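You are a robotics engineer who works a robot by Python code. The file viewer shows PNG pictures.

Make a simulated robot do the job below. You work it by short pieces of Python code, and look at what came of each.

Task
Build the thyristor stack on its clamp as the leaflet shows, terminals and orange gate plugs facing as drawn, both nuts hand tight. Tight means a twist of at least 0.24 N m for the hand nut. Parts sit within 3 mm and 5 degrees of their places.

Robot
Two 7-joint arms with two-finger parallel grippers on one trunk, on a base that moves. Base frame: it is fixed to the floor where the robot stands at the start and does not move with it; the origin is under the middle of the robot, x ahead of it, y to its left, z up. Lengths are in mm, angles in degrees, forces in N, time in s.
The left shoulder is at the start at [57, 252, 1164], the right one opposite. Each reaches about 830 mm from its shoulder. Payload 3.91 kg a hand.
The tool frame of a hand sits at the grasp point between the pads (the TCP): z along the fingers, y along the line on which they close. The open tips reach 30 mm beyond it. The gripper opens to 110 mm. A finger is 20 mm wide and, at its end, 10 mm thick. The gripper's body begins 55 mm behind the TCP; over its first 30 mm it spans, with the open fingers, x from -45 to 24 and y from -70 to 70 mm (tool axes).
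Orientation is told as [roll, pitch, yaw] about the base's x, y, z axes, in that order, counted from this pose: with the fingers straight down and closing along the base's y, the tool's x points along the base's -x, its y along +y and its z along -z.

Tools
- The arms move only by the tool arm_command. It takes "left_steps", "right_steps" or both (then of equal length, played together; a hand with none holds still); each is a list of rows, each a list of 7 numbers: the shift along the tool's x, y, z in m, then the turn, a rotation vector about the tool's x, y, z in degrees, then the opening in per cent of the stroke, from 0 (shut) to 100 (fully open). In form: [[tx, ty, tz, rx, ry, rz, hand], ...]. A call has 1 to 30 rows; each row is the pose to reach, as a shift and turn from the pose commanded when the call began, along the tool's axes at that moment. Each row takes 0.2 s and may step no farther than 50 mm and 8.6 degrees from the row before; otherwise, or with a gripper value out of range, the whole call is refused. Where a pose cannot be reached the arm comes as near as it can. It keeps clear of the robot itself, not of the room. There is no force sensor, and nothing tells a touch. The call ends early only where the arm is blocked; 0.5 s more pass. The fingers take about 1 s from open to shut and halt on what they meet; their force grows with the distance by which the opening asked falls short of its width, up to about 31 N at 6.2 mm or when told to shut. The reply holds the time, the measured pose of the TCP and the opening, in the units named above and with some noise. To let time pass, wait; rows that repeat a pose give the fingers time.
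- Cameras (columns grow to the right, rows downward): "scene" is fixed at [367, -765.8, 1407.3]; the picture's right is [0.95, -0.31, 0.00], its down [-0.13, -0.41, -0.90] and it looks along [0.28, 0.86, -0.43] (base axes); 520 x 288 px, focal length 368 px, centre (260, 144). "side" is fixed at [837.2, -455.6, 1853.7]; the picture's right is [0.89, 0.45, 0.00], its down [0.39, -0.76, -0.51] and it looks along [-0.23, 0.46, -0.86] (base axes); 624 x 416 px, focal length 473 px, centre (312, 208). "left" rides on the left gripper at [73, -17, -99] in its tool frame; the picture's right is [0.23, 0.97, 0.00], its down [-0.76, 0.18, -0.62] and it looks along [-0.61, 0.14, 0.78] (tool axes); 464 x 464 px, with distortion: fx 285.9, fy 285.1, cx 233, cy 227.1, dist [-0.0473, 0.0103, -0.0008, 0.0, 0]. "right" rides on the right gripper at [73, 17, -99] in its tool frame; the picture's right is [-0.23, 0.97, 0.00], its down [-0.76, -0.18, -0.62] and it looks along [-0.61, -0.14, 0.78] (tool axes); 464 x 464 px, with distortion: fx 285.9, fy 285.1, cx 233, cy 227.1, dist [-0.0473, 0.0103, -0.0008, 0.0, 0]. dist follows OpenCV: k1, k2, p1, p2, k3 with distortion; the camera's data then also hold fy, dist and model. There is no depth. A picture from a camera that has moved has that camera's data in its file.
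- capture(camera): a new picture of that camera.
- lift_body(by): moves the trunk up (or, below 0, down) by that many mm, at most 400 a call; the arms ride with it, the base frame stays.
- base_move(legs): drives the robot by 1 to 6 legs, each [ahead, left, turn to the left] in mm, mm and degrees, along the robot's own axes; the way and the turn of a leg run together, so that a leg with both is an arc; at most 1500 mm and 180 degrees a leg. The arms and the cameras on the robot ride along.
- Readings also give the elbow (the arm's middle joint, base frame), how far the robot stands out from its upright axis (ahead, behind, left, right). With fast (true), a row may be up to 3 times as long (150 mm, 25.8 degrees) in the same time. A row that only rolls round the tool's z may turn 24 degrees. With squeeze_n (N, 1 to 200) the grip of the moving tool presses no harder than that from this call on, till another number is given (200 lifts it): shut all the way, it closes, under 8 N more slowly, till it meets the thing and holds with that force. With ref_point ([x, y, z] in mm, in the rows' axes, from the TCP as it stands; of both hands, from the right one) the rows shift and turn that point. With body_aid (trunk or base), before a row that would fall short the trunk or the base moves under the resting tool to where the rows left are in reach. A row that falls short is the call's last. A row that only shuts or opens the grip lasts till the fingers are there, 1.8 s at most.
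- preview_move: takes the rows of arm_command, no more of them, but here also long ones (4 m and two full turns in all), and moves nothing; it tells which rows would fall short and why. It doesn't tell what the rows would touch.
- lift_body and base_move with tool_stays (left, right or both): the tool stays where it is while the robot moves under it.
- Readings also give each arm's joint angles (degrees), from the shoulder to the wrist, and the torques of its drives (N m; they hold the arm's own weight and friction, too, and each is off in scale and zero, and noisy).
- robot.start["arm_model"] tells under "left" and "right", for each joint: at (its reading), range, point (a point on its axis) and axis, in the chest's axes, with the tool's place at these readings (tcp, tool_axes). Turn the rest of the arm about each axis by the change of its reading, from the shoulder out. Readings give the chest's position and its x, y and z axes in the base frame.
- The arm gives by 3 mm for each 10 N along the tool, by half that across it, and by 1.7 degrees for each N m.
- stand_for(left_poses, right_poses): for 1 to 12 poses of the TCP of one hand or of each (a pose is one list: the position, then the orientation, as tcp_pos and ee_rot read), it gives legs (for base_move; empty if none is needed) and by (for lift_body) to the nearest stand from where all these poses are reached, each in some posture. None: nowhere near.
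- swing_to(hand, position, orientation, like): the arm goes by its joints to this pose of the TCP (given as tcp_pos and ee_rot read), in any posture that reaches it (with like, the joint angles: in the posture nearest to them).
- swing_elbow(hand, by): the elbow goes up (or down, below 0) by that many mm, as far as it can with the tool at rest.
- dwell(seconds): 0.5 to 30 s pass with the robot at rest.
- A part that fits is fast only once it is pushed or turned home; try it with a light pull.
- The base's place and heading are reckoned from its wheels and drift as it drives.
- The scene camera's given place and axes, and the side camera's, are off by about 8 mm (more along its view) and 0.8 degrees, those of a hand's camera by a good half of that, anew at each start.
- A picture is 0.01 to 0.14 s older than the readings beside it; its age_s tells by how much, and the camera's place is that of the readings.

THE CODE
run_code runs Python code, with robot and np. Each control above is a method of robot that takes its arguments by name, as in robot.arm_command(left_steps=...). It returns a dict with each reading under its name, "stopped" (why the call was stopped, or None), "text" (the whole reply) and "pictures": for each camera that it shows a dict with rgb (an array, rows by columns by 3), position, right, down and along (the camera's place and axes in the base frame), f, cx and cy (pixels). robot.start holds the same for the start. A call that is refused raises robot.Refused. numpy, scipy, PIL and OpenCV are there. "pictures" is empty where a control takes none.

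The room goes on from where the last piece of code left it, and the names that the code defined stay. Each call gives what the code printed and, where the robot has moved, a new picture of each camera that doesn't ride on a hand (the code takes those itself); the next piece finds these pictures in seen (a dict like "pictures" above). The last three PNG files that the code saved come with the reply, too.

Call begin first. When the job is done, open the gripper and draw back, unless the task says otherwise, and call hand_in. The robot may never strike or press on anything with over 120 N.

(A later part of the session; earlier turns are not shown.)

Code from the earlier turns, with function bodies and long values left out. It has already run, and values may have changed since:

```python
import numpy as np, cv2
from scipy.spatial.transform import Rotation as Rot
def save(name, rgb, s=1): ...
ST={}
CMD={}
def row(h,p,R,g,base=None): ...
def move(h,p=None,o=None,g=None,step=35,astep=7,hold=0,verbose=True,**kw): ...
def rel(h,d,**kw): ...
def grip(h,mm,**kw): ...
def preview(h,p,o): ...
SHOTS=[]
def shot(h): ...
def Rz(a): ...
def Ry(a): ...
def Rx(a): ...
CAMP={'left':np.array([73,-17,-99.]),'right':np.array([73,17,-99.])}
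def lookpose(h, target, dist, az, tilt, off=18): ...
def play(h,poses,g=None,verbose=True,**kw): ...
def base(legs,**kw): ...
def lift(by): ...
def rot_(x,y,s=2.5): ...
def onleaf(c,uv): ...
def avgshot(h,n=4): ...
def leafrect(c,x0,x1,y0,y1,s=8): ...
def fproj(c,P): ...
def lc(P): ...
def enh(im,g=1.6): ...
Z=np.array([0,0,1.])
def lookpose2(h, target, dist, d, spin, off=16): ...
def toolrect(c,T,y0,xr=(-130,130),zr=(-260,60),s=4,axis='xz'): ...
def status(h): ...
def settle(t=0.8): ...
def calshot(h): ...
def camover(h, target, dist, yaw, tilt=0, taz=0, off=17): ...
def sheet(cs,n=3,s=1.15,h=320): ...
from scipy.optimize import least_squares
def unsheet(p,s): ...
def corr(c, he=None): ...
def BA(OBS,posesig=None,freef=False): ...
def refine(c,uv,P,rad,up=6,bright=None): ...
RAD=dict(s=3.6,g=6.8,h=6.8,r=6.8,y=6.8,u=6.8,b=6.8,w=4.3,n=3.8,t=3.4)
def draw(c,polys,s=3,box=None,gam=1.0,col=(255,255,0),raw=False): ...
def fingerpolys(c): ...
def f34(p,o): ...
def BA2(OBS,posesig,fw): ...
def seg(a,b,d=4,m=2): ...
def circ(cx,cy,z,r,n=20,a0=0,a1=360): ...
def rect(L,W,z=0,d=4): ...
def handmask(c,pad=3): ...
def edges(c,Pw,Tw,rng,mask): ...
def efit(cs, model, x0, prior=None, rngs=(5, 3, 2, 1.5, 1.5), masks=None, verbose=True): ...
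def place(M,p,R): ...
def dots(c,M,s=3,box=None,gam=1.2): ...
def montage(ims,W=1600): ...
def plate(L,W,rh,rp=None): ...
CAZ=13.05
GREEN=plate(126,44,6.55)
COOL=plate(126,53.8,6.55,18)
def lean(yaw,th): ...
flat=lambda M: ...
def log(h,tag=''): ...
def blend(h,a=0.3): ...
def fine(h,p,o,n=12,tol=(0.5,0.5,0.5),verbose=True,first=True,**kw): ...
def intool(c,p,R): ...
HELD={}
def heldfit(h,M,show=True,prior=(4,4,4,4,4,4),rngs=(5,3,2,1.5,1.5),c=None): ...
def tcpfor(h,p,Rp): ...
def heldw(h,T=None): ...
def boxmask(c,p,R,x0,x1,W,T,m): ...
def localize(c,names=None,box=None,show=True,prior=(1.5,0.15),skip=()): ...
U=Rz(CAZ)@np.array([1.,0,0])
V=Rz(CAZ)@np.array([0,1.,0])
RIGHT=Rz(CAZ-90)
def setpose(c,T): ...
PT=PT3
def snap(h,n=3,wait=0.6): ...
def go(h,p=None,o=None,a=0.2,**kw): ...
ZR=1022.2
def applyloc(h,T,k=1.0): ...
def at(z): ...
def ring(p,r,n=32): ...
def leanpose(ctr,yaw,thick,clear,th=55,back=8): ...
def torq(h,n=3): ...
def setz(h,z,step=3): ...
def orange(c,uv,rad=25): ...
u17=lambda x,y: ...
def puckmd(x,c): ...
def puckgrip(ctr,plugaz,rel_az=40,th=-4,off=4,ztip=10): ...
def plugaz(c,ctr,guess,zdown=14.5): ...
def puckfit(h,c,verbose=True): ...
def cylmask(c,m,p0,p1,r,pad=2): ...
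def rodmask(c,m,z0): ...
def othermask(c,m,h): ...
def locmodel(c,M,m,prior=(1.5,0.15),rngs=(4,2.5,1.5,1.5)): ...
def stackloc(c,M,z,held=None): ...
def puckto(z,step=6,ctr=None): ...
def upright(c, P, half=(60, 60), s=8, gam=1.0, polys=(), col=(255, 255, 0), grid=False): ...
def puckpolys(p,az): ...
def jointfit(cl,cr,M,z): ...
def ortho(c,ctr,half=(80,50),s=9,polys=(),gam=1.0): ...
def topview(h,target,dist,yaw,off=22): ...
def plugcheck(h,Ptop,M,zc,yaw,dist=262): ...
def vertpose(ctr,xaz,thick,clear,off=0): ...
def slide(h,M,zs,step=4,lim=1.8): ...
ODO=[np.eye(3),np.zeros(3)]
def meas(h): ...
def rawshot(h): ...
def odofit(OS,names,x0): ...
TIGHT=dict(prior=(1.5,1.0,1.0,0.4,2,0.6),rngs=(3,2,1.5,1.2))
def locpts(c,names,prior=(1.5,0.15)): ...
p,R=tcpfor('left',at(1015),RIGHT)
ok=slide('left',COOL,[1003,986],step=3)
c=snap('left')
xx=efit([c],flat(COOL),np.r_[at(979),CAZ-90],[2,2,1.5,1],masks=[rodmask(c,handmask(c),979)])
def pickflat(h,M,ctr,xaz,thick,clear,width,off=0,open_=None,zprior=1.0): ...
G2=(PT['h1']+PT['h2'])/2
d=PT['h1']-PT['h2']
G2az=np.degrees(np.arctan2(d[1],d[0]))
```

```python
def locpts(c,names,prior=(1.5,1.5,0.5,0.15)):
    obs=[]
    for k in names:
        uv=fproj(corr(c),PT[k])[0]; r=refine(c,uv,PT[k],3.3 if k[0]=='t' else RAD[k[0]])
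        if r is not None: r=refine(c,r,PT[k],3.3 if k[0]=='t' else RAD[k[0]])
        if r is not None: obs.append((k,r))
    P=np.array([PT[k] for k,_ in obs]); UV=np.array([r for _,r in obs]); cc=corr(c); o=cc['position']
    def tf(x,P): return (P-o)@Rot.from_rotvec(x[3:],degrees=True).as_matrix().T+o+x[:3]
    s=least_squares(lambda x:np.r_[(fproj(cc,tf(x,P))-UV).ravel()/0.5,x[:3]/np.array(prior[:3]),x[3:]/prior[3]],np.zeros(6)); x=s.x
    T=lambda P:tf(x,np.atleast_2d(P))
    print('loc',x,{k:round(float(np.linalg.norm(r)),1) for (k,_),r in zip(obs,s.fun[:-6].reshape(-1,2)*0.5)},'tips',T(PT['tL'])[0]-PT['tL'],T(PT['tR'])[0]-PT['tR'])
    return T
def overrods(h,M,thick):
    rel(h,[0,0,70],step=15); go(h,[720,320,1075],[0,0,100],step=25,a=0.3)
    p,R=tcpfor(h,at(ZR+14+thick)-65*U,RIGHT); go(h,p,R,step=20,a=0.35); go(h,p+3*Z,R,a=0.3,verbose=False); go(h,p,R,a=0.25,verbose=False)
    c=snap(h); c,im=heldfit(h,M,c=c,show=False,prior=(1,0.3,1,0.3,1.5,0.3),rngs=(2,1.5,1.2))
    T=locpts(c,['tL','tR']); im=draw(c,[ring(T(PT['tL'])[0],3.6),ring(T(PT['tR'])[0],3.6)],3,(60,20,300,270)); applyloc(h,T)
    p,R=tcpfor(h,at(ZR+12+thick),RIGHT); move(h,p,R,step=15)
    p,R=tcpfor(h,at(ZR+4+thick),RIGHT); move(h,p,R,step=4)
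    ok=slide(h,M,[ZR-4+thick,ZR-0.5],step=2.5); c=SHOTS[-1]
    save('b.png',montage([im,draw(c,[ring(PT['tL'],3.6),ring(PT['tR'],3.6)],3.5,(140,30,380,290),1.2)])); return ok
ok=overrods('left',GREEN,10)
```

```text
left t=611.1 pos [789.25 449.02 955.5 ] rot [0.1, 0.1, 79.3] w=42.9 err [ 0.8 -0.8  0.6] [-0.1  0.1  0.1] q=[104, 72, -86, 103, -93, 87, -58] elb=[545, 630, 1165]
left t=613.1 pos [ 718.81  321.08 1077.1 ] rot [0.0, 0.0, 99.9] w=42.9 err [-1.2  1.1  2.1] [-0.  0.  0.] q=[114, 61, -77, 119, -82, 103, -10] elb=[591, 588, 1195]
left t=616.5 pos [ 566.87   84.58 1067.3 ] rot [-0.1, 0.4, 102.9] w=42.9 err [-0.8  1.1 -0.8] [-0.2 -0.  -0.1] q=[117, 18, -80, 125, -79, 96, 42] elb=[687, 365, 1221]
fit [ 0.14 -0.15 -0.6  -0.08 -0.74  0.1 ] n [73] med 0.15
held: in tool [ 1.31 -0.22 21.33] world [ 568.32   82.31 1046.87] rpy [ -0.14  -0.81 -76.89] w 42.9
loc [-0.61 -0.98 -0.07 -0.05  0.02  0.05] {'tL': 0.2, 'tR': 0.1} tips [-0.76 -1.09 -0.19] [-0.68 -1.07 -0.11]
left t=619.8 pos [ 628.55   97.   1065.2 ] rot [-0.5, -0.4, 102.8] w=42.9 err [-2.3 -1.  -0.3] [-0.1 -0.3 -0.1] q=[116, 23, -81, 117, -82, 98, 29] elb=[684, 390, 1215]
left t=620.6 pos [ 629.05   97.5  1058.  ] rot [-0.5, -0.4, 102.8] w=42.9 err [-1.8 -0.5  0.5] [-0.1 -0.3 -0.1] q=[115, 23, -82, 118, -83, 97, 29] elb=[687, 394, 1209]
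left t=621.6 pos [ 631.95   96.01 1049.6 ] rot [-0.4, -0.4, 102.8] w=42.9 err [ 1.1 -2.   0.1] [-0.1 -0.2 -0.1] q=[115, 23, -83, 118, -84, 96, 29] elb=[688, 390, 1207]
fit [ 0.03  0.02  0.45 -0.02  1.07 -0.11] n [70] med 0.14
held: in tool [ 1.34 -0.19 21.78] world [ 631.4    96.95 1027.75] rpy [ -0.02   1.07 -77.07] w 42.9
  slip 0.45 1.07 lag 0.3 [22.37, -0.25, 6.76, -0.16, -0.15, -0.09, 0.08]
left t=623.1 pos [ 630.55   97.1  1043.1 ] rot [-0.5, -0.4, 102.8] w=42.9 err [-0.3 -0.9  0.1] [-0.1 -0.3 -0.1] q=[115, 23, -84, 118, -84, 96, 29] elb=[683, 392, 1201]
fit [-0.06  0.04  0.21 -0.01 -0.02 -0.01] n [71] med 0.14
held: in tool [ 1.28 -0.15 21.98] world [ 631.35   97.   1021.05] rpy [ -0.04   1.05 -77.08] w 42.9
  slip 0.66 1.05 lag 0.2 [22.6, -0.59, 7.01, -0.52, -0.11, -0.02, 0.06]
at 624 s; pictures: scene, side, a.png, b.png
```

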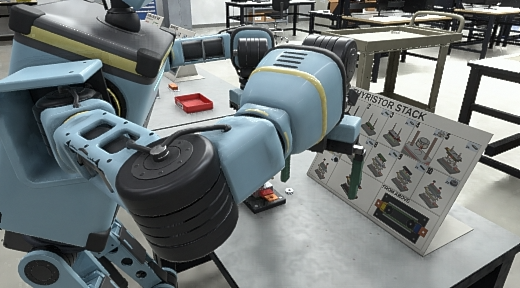

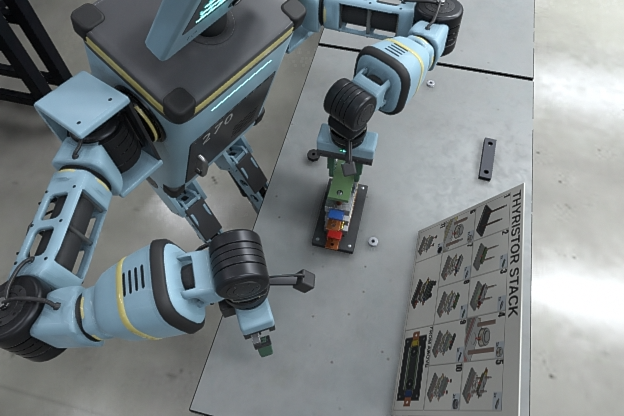

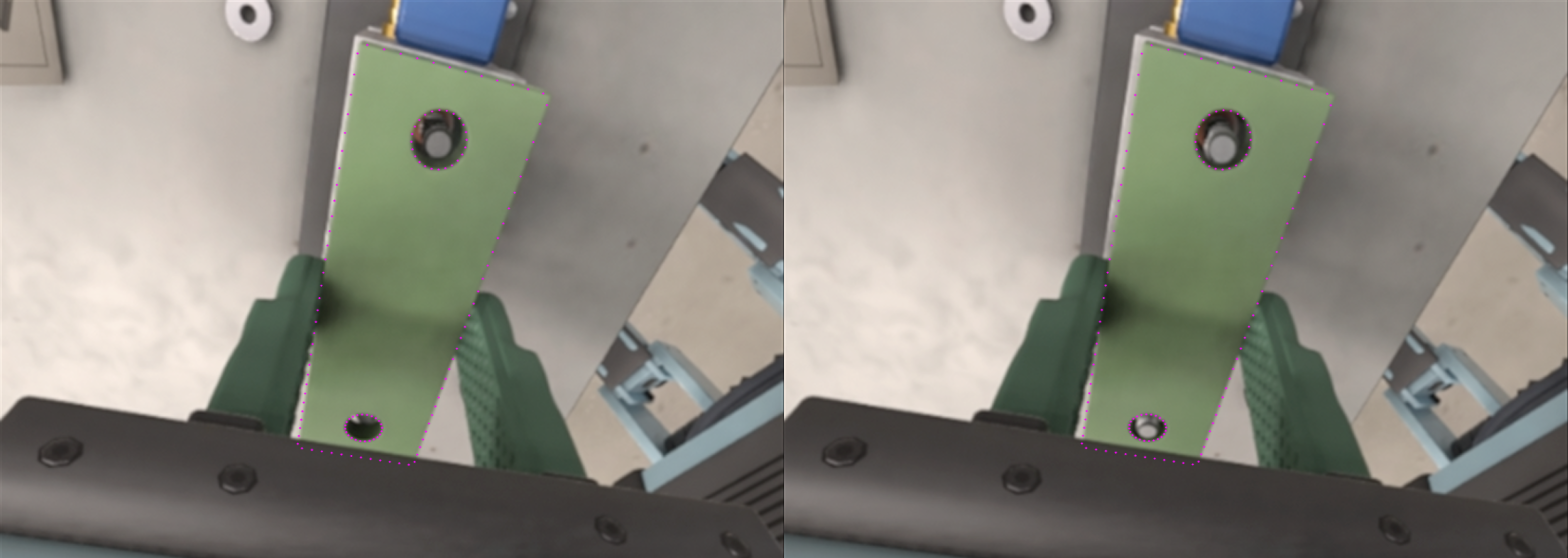

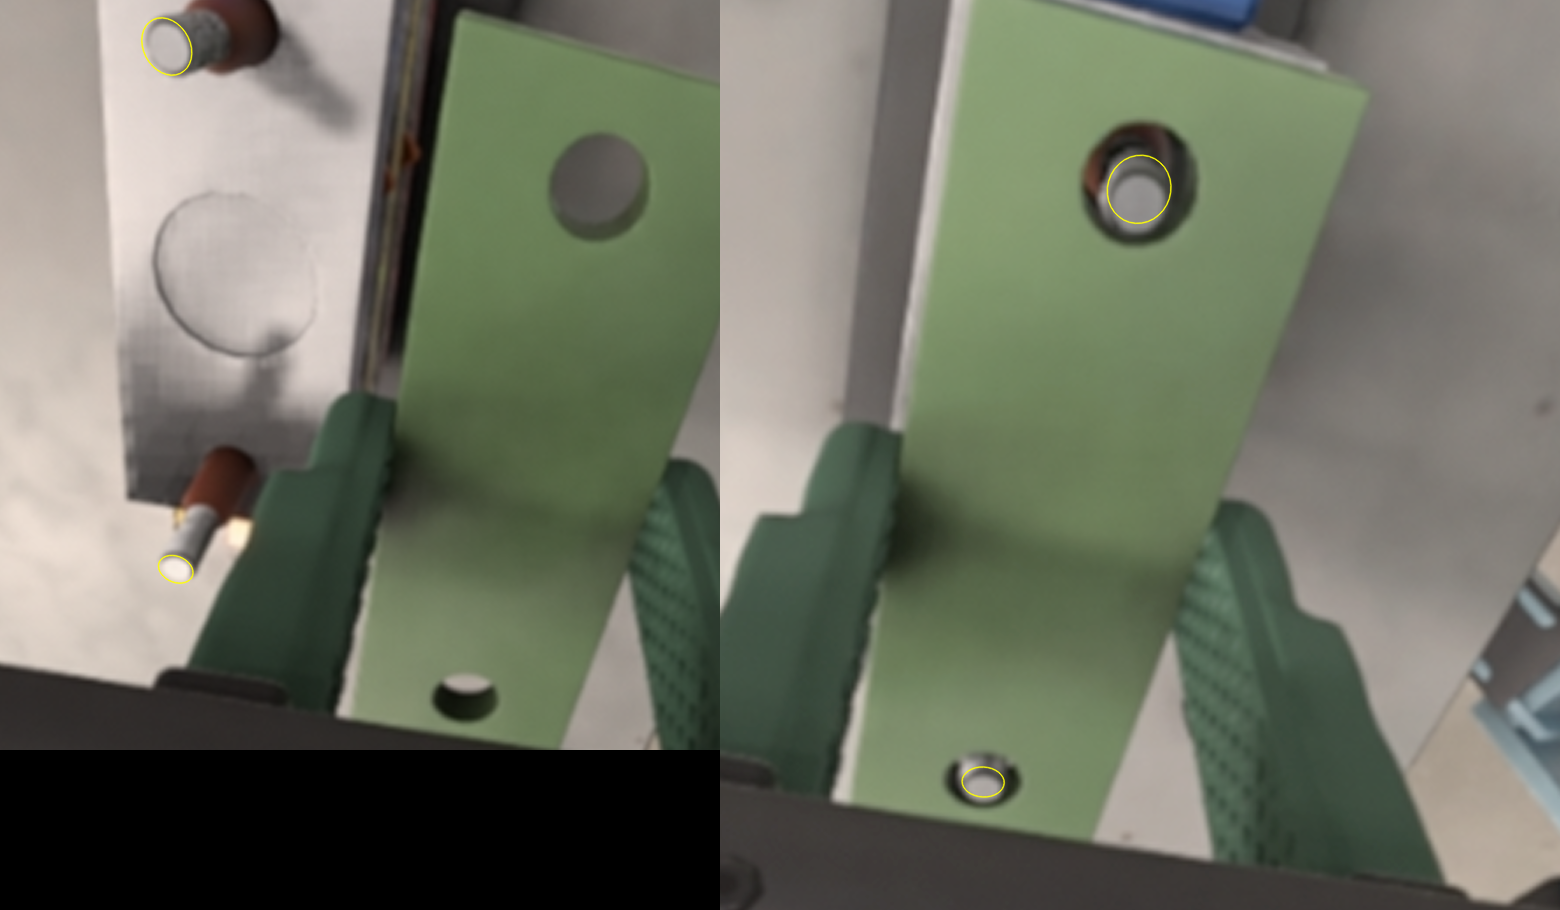

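```python
p,R=CMD['left']; CMD['left']=(p-1.1*V-0.15*U,R)
p,R=tcpfor('left',at(1016),RIGHT); move('left',p,R,step=2)
ok=slide('left',GREEN,[1003,993],step=3)
def touchdown(h,zs,thr=1.0):
    t0=torq(h,3)
    for z in zs:
        setz(h,z,1.5); t=torq(h,2); print(z,meas(h)[0]-CMD[h][0],t-t0)
        if (t0-t)[0]>thr and (t0-t)[2]>0.25: return z
if ok:
    z=touchdown('left',(990,988.5,987.3,986.1,985))
    print('touch',z)
    if z: setz('left',z+1); grip('left',62); rel('left',[0,0,25],step=5); rel('left',[0,0,65],step=15)
    c=snap('left'); xx=efit([c],flat(GREEN),np.r_[at(988),CAZ-90],[2,2,1.5,1],masks=[rodmask(c,handmask(c),988)]); save('b.png',dots(c,flat(GREEN)(xx,c),2,(0,0,464,330)))
```

```text
left t=624.7 pos [ 630.05   98.1  1037.7 ] rot [-0.3, 0.5, 103.2] w=42.9 err [-0.8 -0.3 -0.3] [ 0.  -0.1  0.2] q=[114, 24, -84, 119, -85, 95, 30] elb=[685, 396, 1200]
left t=626.0 pos [ 630.05   97.8  1024.9 ] rot [-0.3, 0.5, 103.2] w=42.9 err [-0.8 -0.6 -0.1] [ 0.  -0.1  0.2] q=[113, 24, -85, 119, -87, 94, 30] elb=[686, 398, 1194]
fit [ 0.63 -0.   -0.57  1.41  0.23 -0.07] n [67] med 0.11
held: in tool [ 1.91 -0.15 21.41] world [ 631.56   96.37 1003.58] rpy [  1.41   0.23 -77.02] w 42.9
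  slip 0.85 1.43 lag 0.1 [22.57, -0.32, 6.44, -0.3, -0.11, -0.1, 0.04]
left t=627.7 pos [ 629.55   97.5  1014.9 ] rot [-0.4, 0.3, 103.1] w=42.9 err [-1.3 -0.9 -0.1] [ 0.2 -0.1  0.1] q=[112, 24, -86, 120, -89, 93, 30] elb=[684, 401, 1185]
fit [ 0.01 -0.05 -0.04  0.01 -0.04 -0.  ] n [61] med 0.1
held: in tool [ 1.93 -0.2  21.37] world [631.61  96.37 993.62] rpy [  1.42   0.19 -77.02] w 42.9
  slip 0.89 1.44 lag -0.1 [22.5, -0.15, 6.49, 0.67, -0.05, -0.03, 0.05]
990 [-0.01  0.34  0.05] [ 0.3   0.47  0.13  0.12 -0.02 -0.01 -0.01]
988.5 [-1.31 -0.46  1.35] [-0.22  0.09 -0.07  0.43 -0.03 -0.06 -0.  ]
987.3 [-1.31 -0.36  2.15] [-2.12  0.33 -1.29  0.32 -0.13 -0.15  0.04]
touch 987.3
left t=635.3 pos [ 630.55   97.8  1008.5 ] rot [-0.2, 0.2, 103.1] w=62.1 err [-0.3 -0.6 -1.1] [0.3 0.1 0.1] q=[111, 24, -86, 119, -89, 93, 29] elb=[684, 400, 1181]
left t=636.8 pos [ 630.45   97.1  1033.6 ] rot [-0.2, 0.2, 103.1] w=62.1 err [-0.4 -1.3 -1. ] [0.3 0.1 0.1] q=[113, 24, -84, 119, -86, 95, 29] elb=[688, 396, 1195]
left t=638.1 pos [ 629.05   97.1  1100.5 ] rot [-0.2, 0.2, 103.1] w=62.1 err [-1.8 -1.3  0.9] [0.3 0.1 0.1] q=[120, 23, -79, 116, -77, 99, 29] elb=[686, 394, 1235]
fit [631.96  96.81 987.49 -77.1 ] n [68] med 0.18
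at 639 s; pictures: scene, side, a.png, b.png
```

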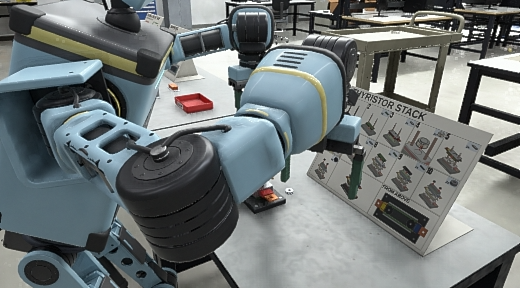

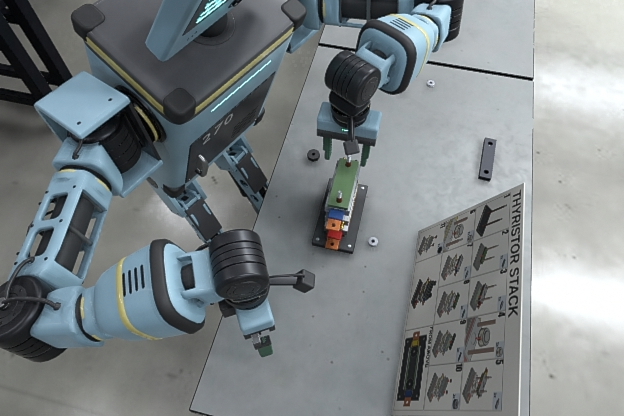

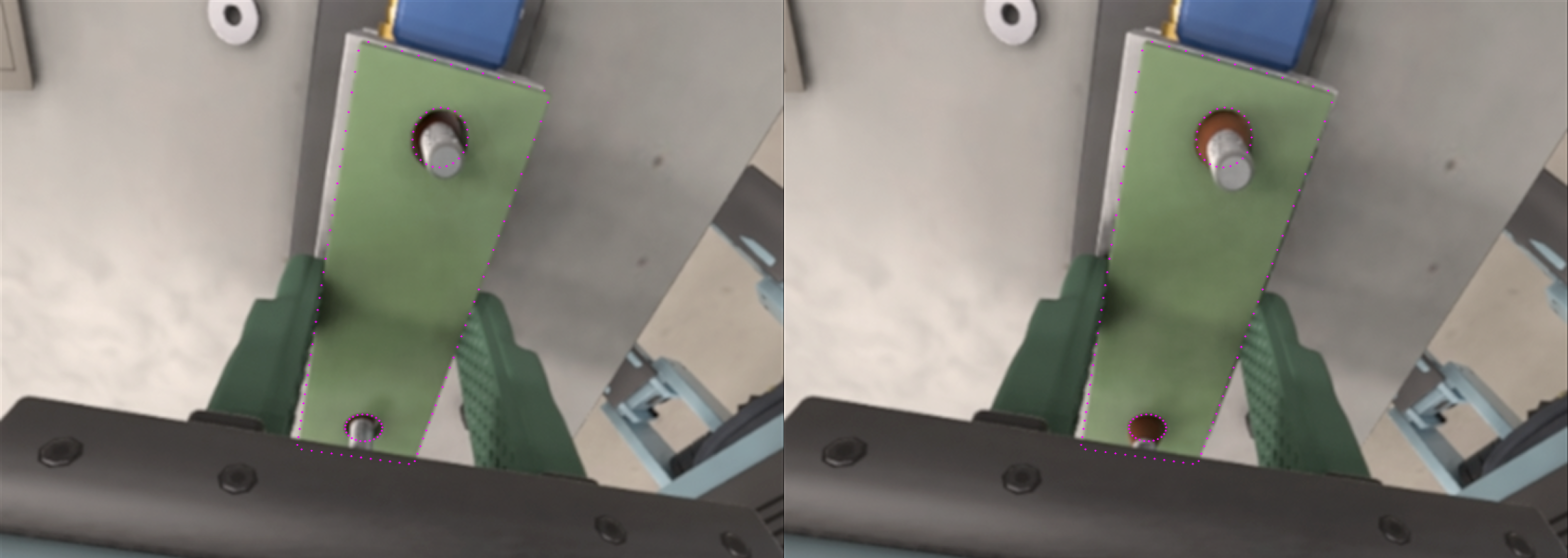

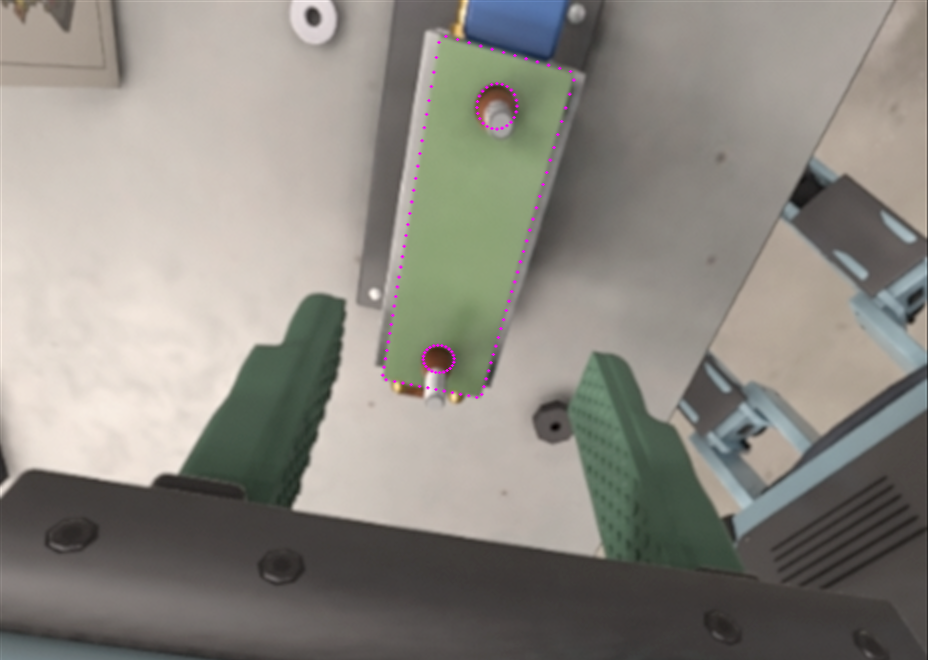

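```python
BAR=plate(132,30,6.55)
BB=(PT['b1']+PT['b2'])/2; BB[2]=852.4; d=PT['b1']-PT['b2']; BBaz=np.degrees(np.arctan2(d[1],d[0]))
go('left',[760,350,1090],[0,0,100],a=0.4)
Pg,Rg=vertpose(BB,BBaz,14,2); r_=preview('left',Pg,Rg)
if 'every row' in r_['text']: pickflat('left',BAR,BB,BBaz,14,2.5,30,zprior=1.5)
```

```text
left t=641.1 pos [ 758.65  350.66 1092.5 ] rot [-0.3, -0.1, 100.2] w=62.1 err [-1.4  0.7  2.5] [ 0.2 -0.3  0.3] q=[116, 62, -78, 110, -83, 104, -19] elb=[588, 591, 1202]
every row is in reach
left t=642.8 pos [901.01 422.14 982.6 ] rot [0.0, -0.1, 99.6] w=52.2 err [-0.3 -0.6  1.7] [0.1 0.  0.1] q=[106, 53, -82, 73, -95, 92, -49] elb=[623, 550, 1160]
left t=644.3 pos [899.61 421.54 906.1 ] rot [-0.1, -0.2, 99.7] w=52.2 err [-1.7 -1.2  0.2] [ 0.2 -0.1  0.2] q=[98, 51, -84, 71, -96, 83, -50] elb=[619, 546, 1133]
fit [901.34 422.84 853.54 -80.21] n [130] med 0.2
left t=646.0 pos [900.71 422.44 877.  ] rot [-0.1, -0.2, 99.7] w=52.2 err [-0.6 -0.4 -1. ] [ 0.2 -0.1  0. ] q=[96, 50, -84, 69, -97, 80, -51] elb=[624, 541, 1121]
left t=646.9 pos [900.4  423.84 871.7 ] rot [-0.2, -0.2, 99.7] w=52.2 err [-0.9  1.  -0.3] [ 0.2 -0.2  0. ] q=[95, 50, -84, 68, -97, 80, -51] elb=[622, 544, 1124]
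fit [902.27 423.62 853.72 -80.05] n [88] med 0.16
[-0.61 -1.05 18.31]
left t=648.3 pos [900.4  423.84 871.9 ] rot [-0.2, -0.2, 99.7] w=33.1 err [-0.9  1.  -0.1] [ 0.2 -0.2  0. ] q=[95, 50, -84, 68, -97, 80, -51] elb=[622, 544, 1124]
left t=649.3 pos [900.5  424.14 871.9 ] rot [-0.1, 0.3, 99.7] w=29.5 err [-0.8  1.3 -0.1] [-0.3 -0.1  0. ] q=[95, 50, -84, 68, -97, 80, -51] elb=[625, 542, 1119]
left t=650.6 pos [902.51 422.14 884.8 ] rot [0.0, 0.2, 99.6] w=29.5 err [ 1.2 -0.7 -2.2] [-0.2 -0.  -0.1] q=[96, 51, -84, 69, -97, 81, -51] elb=[623, 541, 1128]
fit [ 0.11  0.81  0.11  0.04  0.49 -0.21] n [57] med 0.1
held: in tool [-0.5  -0.24 18.43] world [901.49 423.37 868.61] rpy [  0.04   0.49 -80.26] w 29.5
at 651 s; pictures: scene, side, a.png
```

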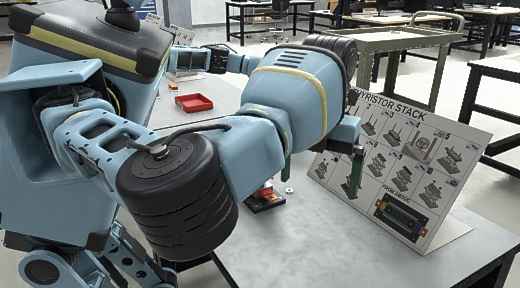

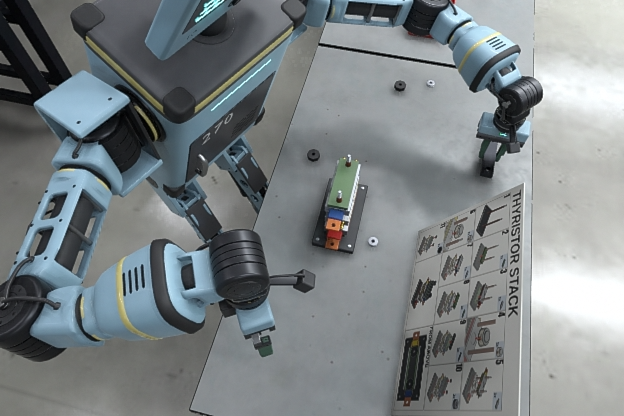

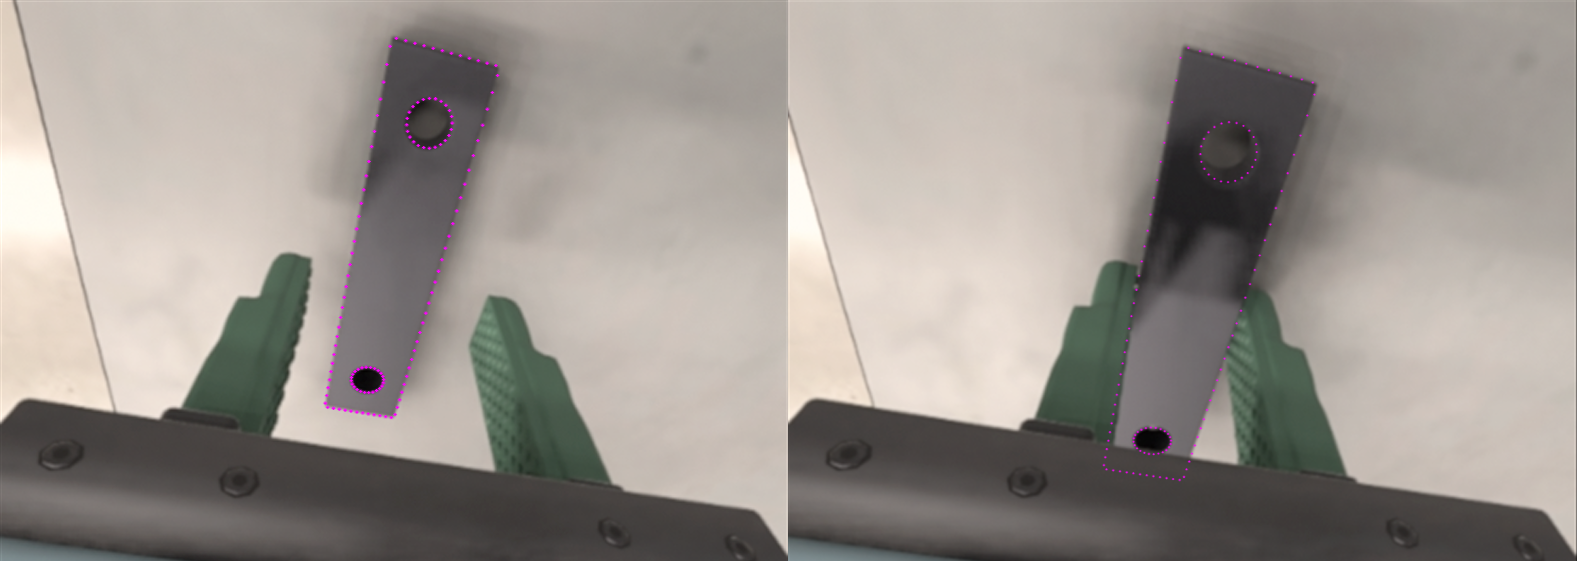

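```python
HELD['left']=(HELD['left'][0],HELD['left'][1]@Ry(-0.3))
H0=HELD['left']
ok=overrods('left',BAR,14)
```

```text
left t=652.6 pos [900.4  423.64 956.3 ] rot [0.1, 0.2, 99.7] w=29.5 err [-0.9  0.8 -0.7] [-0.2  0.1  0. ] q=[102, 52, -82, 72, -96, 89, -50] elb=[621, 552, 1153]
left t=655.0 pos [ 719.6   321.88 1073.5 ] rot [0.1, 0.2, 99.7] w=29.5 err [-0.4  1.9 -1.5] [-0.2  0.1 -0.2] q=[113, 61, -76, 120, -82, 102, -10] elb=[590, 590, 1191]
left t=658.3 pos [ 565.08   81.77 1067.3 ] rot [0.1, 0.2, 102.8] w=29.5 err [-2.9 -0.1 -1.3] [-0.   0.1 -0.2] q=[118, 18, -80, 124, -79, 96, 42] elb=[689, 361, 1217]
fit [ 0.1  -0.2  -0.32  0.03 -0.11  0.06] n [63] med 0.11
held: in tool [-0.4  -0.43 18.11] world [ 568.26   82.52 1050.46] rpy [  0.02  -0.17 -76.91] w 29.5
loc [-0.63 -0.43 -0.11 -0.04  0.02  0.03] {'tL': 0.2, 'tR': 0.1} tips [-0.74 -0.52 -0.21] [-0.69 -0.51 -0.15]
left t=661.6 pos [ 631.64   98.71 1067.6 ] rot [0.2, 0.4, 102.9] w=29.5 err [0.5 2.2 1.3] [-0.3  0.  -0. ] q=[116, 24, -80, 118, -81, 98, 29] elb=[685, 394, 1207]
left t=662.3 pos [ 632.04   98.51 1060.3 ] rot [0.1, 0.4, 102.9] w=29.5 err [0.9 2.  2. ] [-0.3 -0.  -0. ] q=[116, 24, -81, 118, -82, 97, 29] elb=[685, 399, 1203]
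left t=663.6 pos [ 630.45   96.2  1050.8 ] rot [0.2, 0.3, 102.9] w=29.5 err [-0.7 -0.3  0.5] [-0.2  0.1 -0. ] q=[115, 24, -83, 118, -83, 96, 29] elb=[685, 394, 1203]
fit [-0.07  0.11  0.31  0.12  0.33 -0.18] n [59] med 0.15
held: in tool [-0.47 -0.32 18.42] world [ 631.29   97.02 1031.89] rpy [  0.12   0.33 -77.13] w 29.5
  slip 0.34 0.4 lag 1.0 [24.21, -0.54, 7.45, -0.52, -0.12, -0.07, 0.1]
left t=665.5 pos [ 630.05   96.4  1039.7 ] rot [0.1, 0.4, 102.9] w=29.5 err [-1.1 -0.1 -0.1] [-0.3 -0.  -0. ] q=[114, 24, -83, 118, -85, 95, 29] elb=[687, 398, 1198]
fit [ 0.06 -0.02 -0.22  0.01 -0.41 -0.01] n [56] med 0.11
held: in tool [-0.4  -0.33 18.2 ] world [ 631.32   96.97 1021.61] rpy [  0.13  -0.07 -77.14] w 29.5
  slip 0.13 0.24 lag -0.4 [23.63, -0.27, 7.59, -0.23, -0.13, -0.03, 0.09]
at 666 s; pictures: scene, side, a.png, b.png
```

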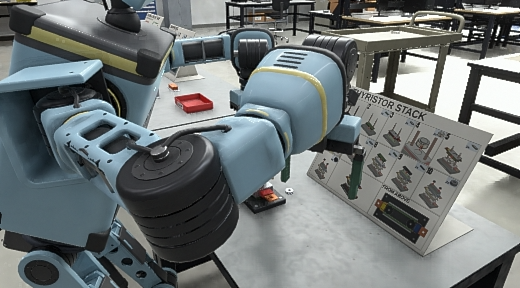

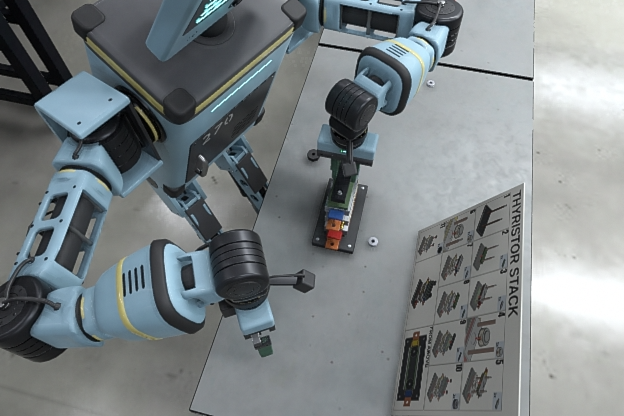

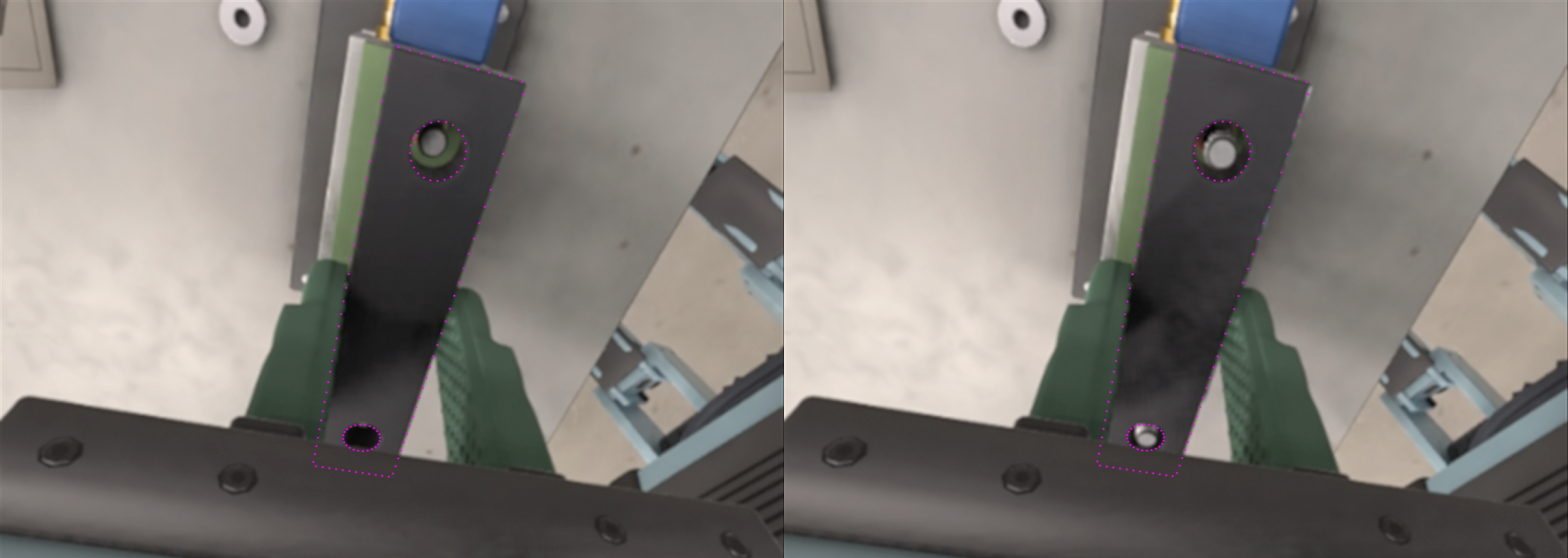

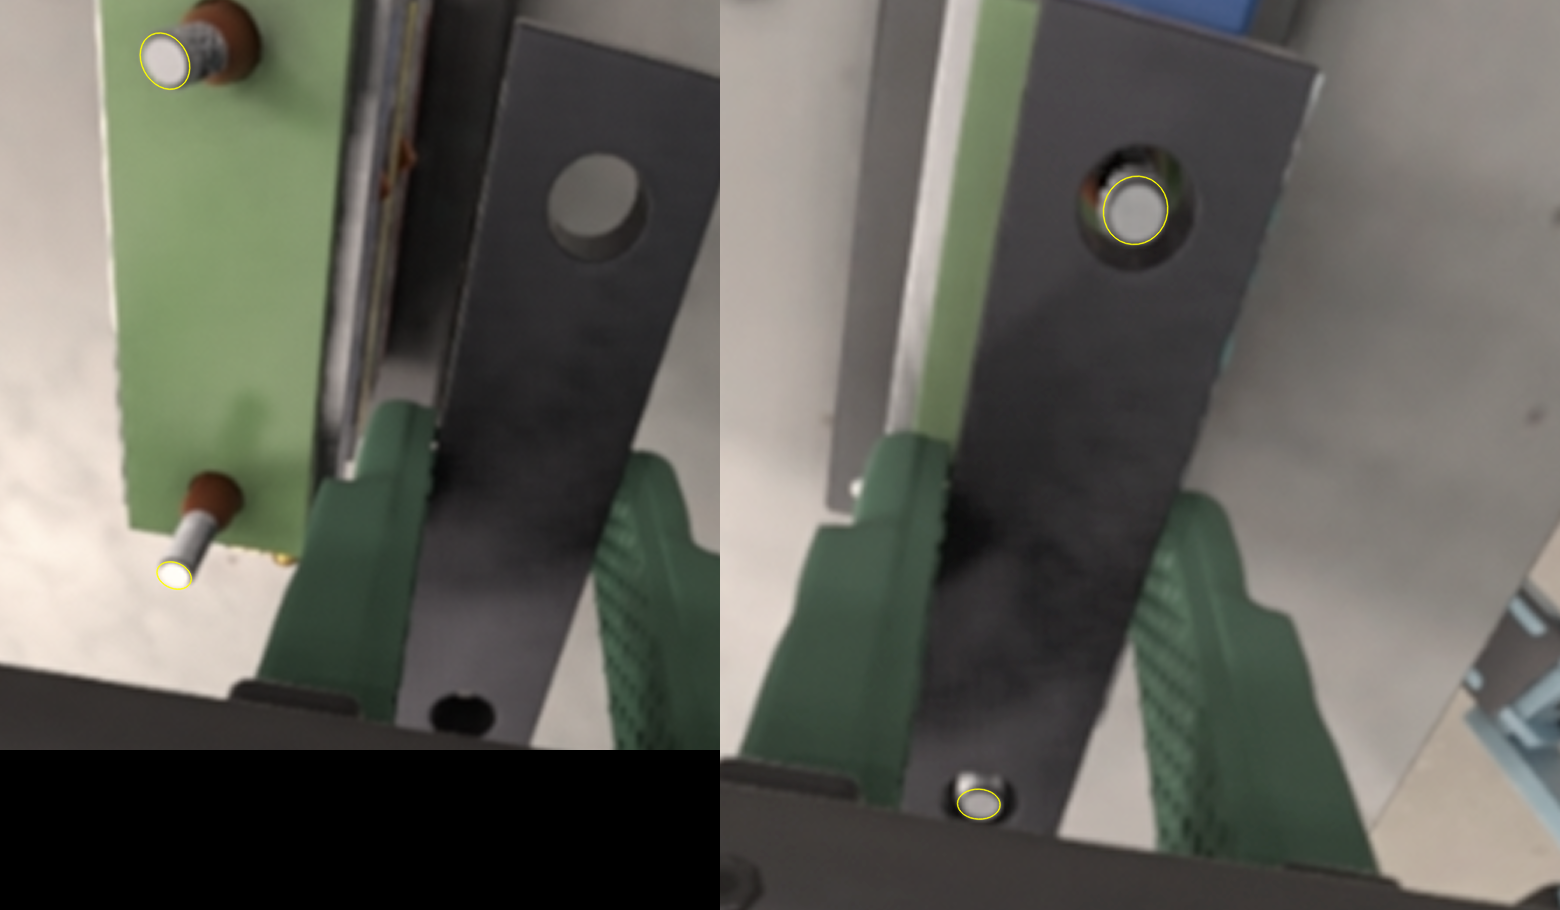

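```python
ok=slide('left',BAR,[1008],step=3)
if ok:
    z=touchdown('left',(1005,1003.5,1002.3,1001.1,1000,999))
    print('touch',z)
    if z: setz('left',z+1); grip('left',50); rel('left',[0,0,25],step=5); rel('left',[0,0,55],step=15)
    c=snap('left'); xx=efit([c],flat(BAR),np.r_[at(1002.7),CAZ-90],[2,2,1.5,1],masks=[rodmask(c,handmask(c),1003)]); save('b.png',dots(c,flat(BAR)(xx,c),2,(0,0,464,330)))
```

```text
left t=667.2 pos [ 631.55   95.11 1027.9 ] rot [0.2, 0.4, 102.9] w=29.5 err [ 0.4 -1.4  1.7] [-0.3  0.  -0. ] q=[113, 24, -84, 118, -87, 94, 29] elb=[687, 399, 1192]
fit [-0.01  0.11  0.21  0.02  0.28  0.08] n [50] med 0.12
held: in tool [-0.42 -0.22 18.41] world [ 631.21   96.95 1007.79] rpy [  0.15   0.2  -77.06] w 29.5
  slip 0.24 0.29 lag 1.8 [24.11, -0.34, 7.09, 0.23, -0.12, -0.02, 0.04]
1005 [-0.46 -0.22  0.19] [ 0.09 -0.79  0.16  0.06  0.05 -0.   -0.03]
1003.5 [-0.26 -0.42  1.19] [ 0.    0.07 -0.25  0.13  0.06 -0.02 -0.01]
1002.3 [-1.06 -0.22  0.39] [ 0.01 -0.33 -0.29  0.01  0.02 -0.03 -0.  ]
1001.1 [0.04 0.08 2.59] [-1.41 -0.54 -1.21  0.85  0.15  0.08  0.02]
touch 1001.1
left t=676.5 pos [ 631.25   96.71 1022.1 ] rot [-0.1, 0.1, 102.8] w=50.0 err [0.1 0.2 1.6] [ 0.  -0.2 -0.1] q=[112, 24, -85, 119, -87, 94, 29] elb=[686, 397, 1186]
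left t=677.8 pos [ 629.95   97.4  1046.4 ] rot [-0.1, 0.1, 102.8] w=50.0 err [-1.2  0.9  0.9] [ 0.  -0.2 -0.1] q=[114, 24, -83, 118, -84, 96, 29] elb=[688, 396, 1199]
left t=679.0 pos [ 628.95   97.1  1102.1 ] rot [-0.1, 0.1, 102.8] w=50.0 err [-2.2  0.6  1.6] [ 0.  -0.2 -0.1] q=[119, 23, -78, 116, -77, 100, 29] elb=[685, 393, 1229]
fit [631.15  96.39 999.68 -76.94] n [76] med 0.2
at 680 s; pictures: scene, side, a.png, b.png
```

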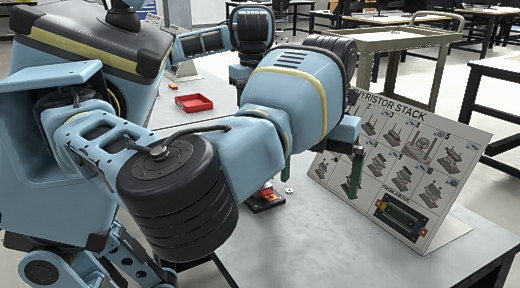

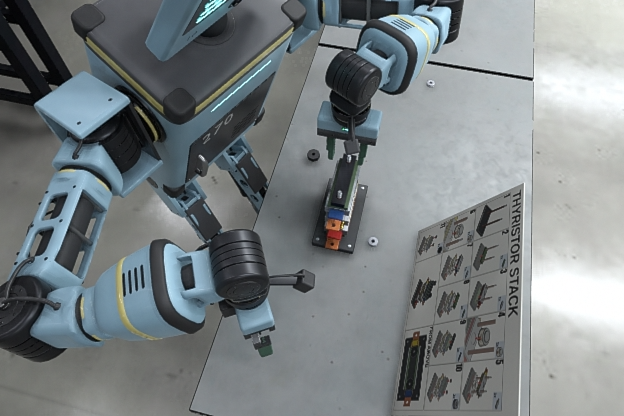

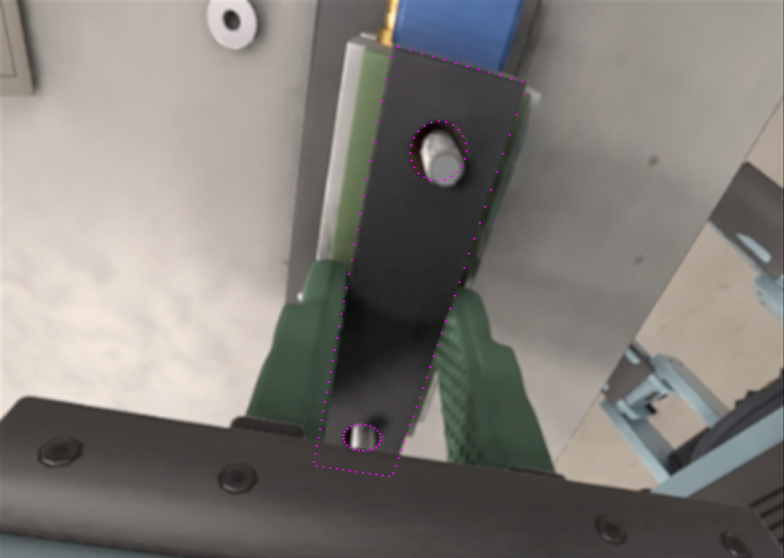

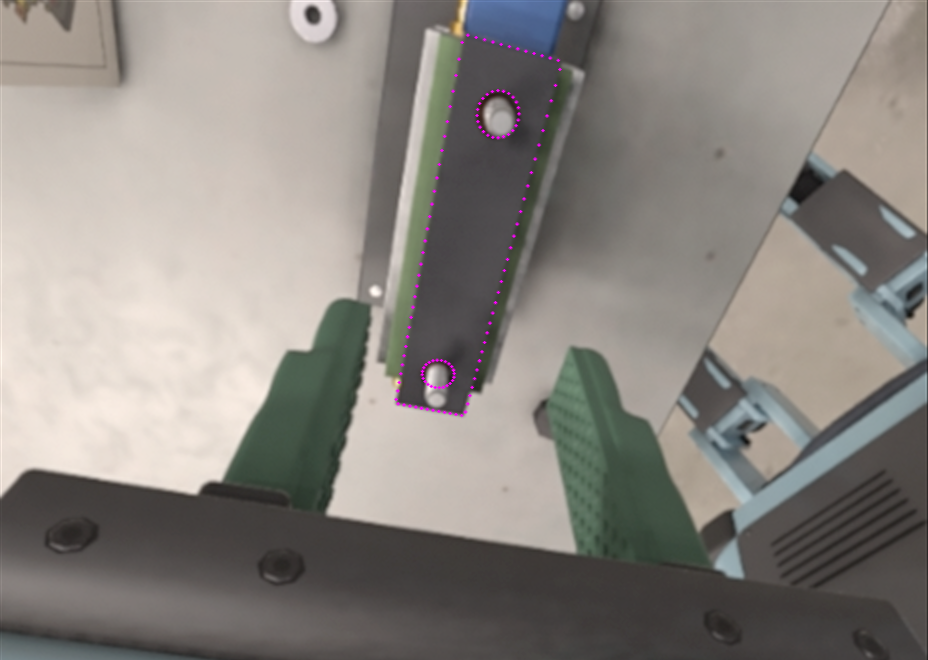

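```python
import inspect
print(TIGHT, ODO, CAMP)
settle(0.5)
print(status('left')); print(status('right'))
print([k for k in ST.keys()])
cs=robot.capture(camera='side')['pictures']['side']; sc=robot.capture(camera='scene')['pictures']['scene']
save('a.png',cv2.resize(cs['rgb'],None,fx=2,fy=2,interpolation=cv2.INTER_CUBIC))
save('b.png',cv2.resize(sc['rgb'],None,fx=2,fy=2,interpolation=cv2.INTER_CUBIC))
c=snap('left'); save('c.png',draw(c,[PT['tL'],PT['tR'],PT['w1'],PT['n1']],2.2,(0,0,464,464),1.2))
```

```text
{'prior': (1.5, 1.0, 1.0, 0.4, 2, 0.6), 'rngs': (3, 2, 1.5, 1.2)} [array([[ 1., -0.,  0.],
       [ 0.,  1.,  0.],
       [ 0.,  0.,  1.]]), array([0.73, 1.56, 0.  ])] {'left': array([ 73., -17., -99.]), 'right': array([ 73.,  17., -99.])}
left t=680.1 pos [ 629.15   97.1  1101.9 ] rot [-0.1, 0.1, 102.8] w=50.0 err [-2.   0.6  1.4] [ 0.  -0.2 -0.1] q=[119, 23, -78, 116, -77, 100, 29] elb=[685, 393, 1229]
right t=680.1 pos [ 635.67 -271.19 1100.8 ] rot [0.0, 0.0, -134.4] w=110.0 err [0. 0. 0.] [0. 0. 0.] q=[118, 60, -78, 111, -81, 105, -4] elb=[396, -444, 1209]
['stopped', 'clock', 'left_tcp_pos', 'left_ee_rot', 'left_grip_width', 'left_joint angles', 'left_joint torques', 'left_elbow', 'right_tcp_pos', 'right_ee_rot', 'right_grip_width', 'right_joint angles', 'right_joint torques', 'right_elbow', 'trunk travel left (down, up)', 'robot x, y, heading', 'stands out', 'chest position', 'chest axes', "right joints allow a turn about the tool's z of", 'right hand out of reach, approached as far as the arm can', "left joints allow a turn about the tool's z of", 'left hand out of reach, approached as far as the arm can']
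at 681 s; pictures: scene, side, a.png, b.png, c.png
```

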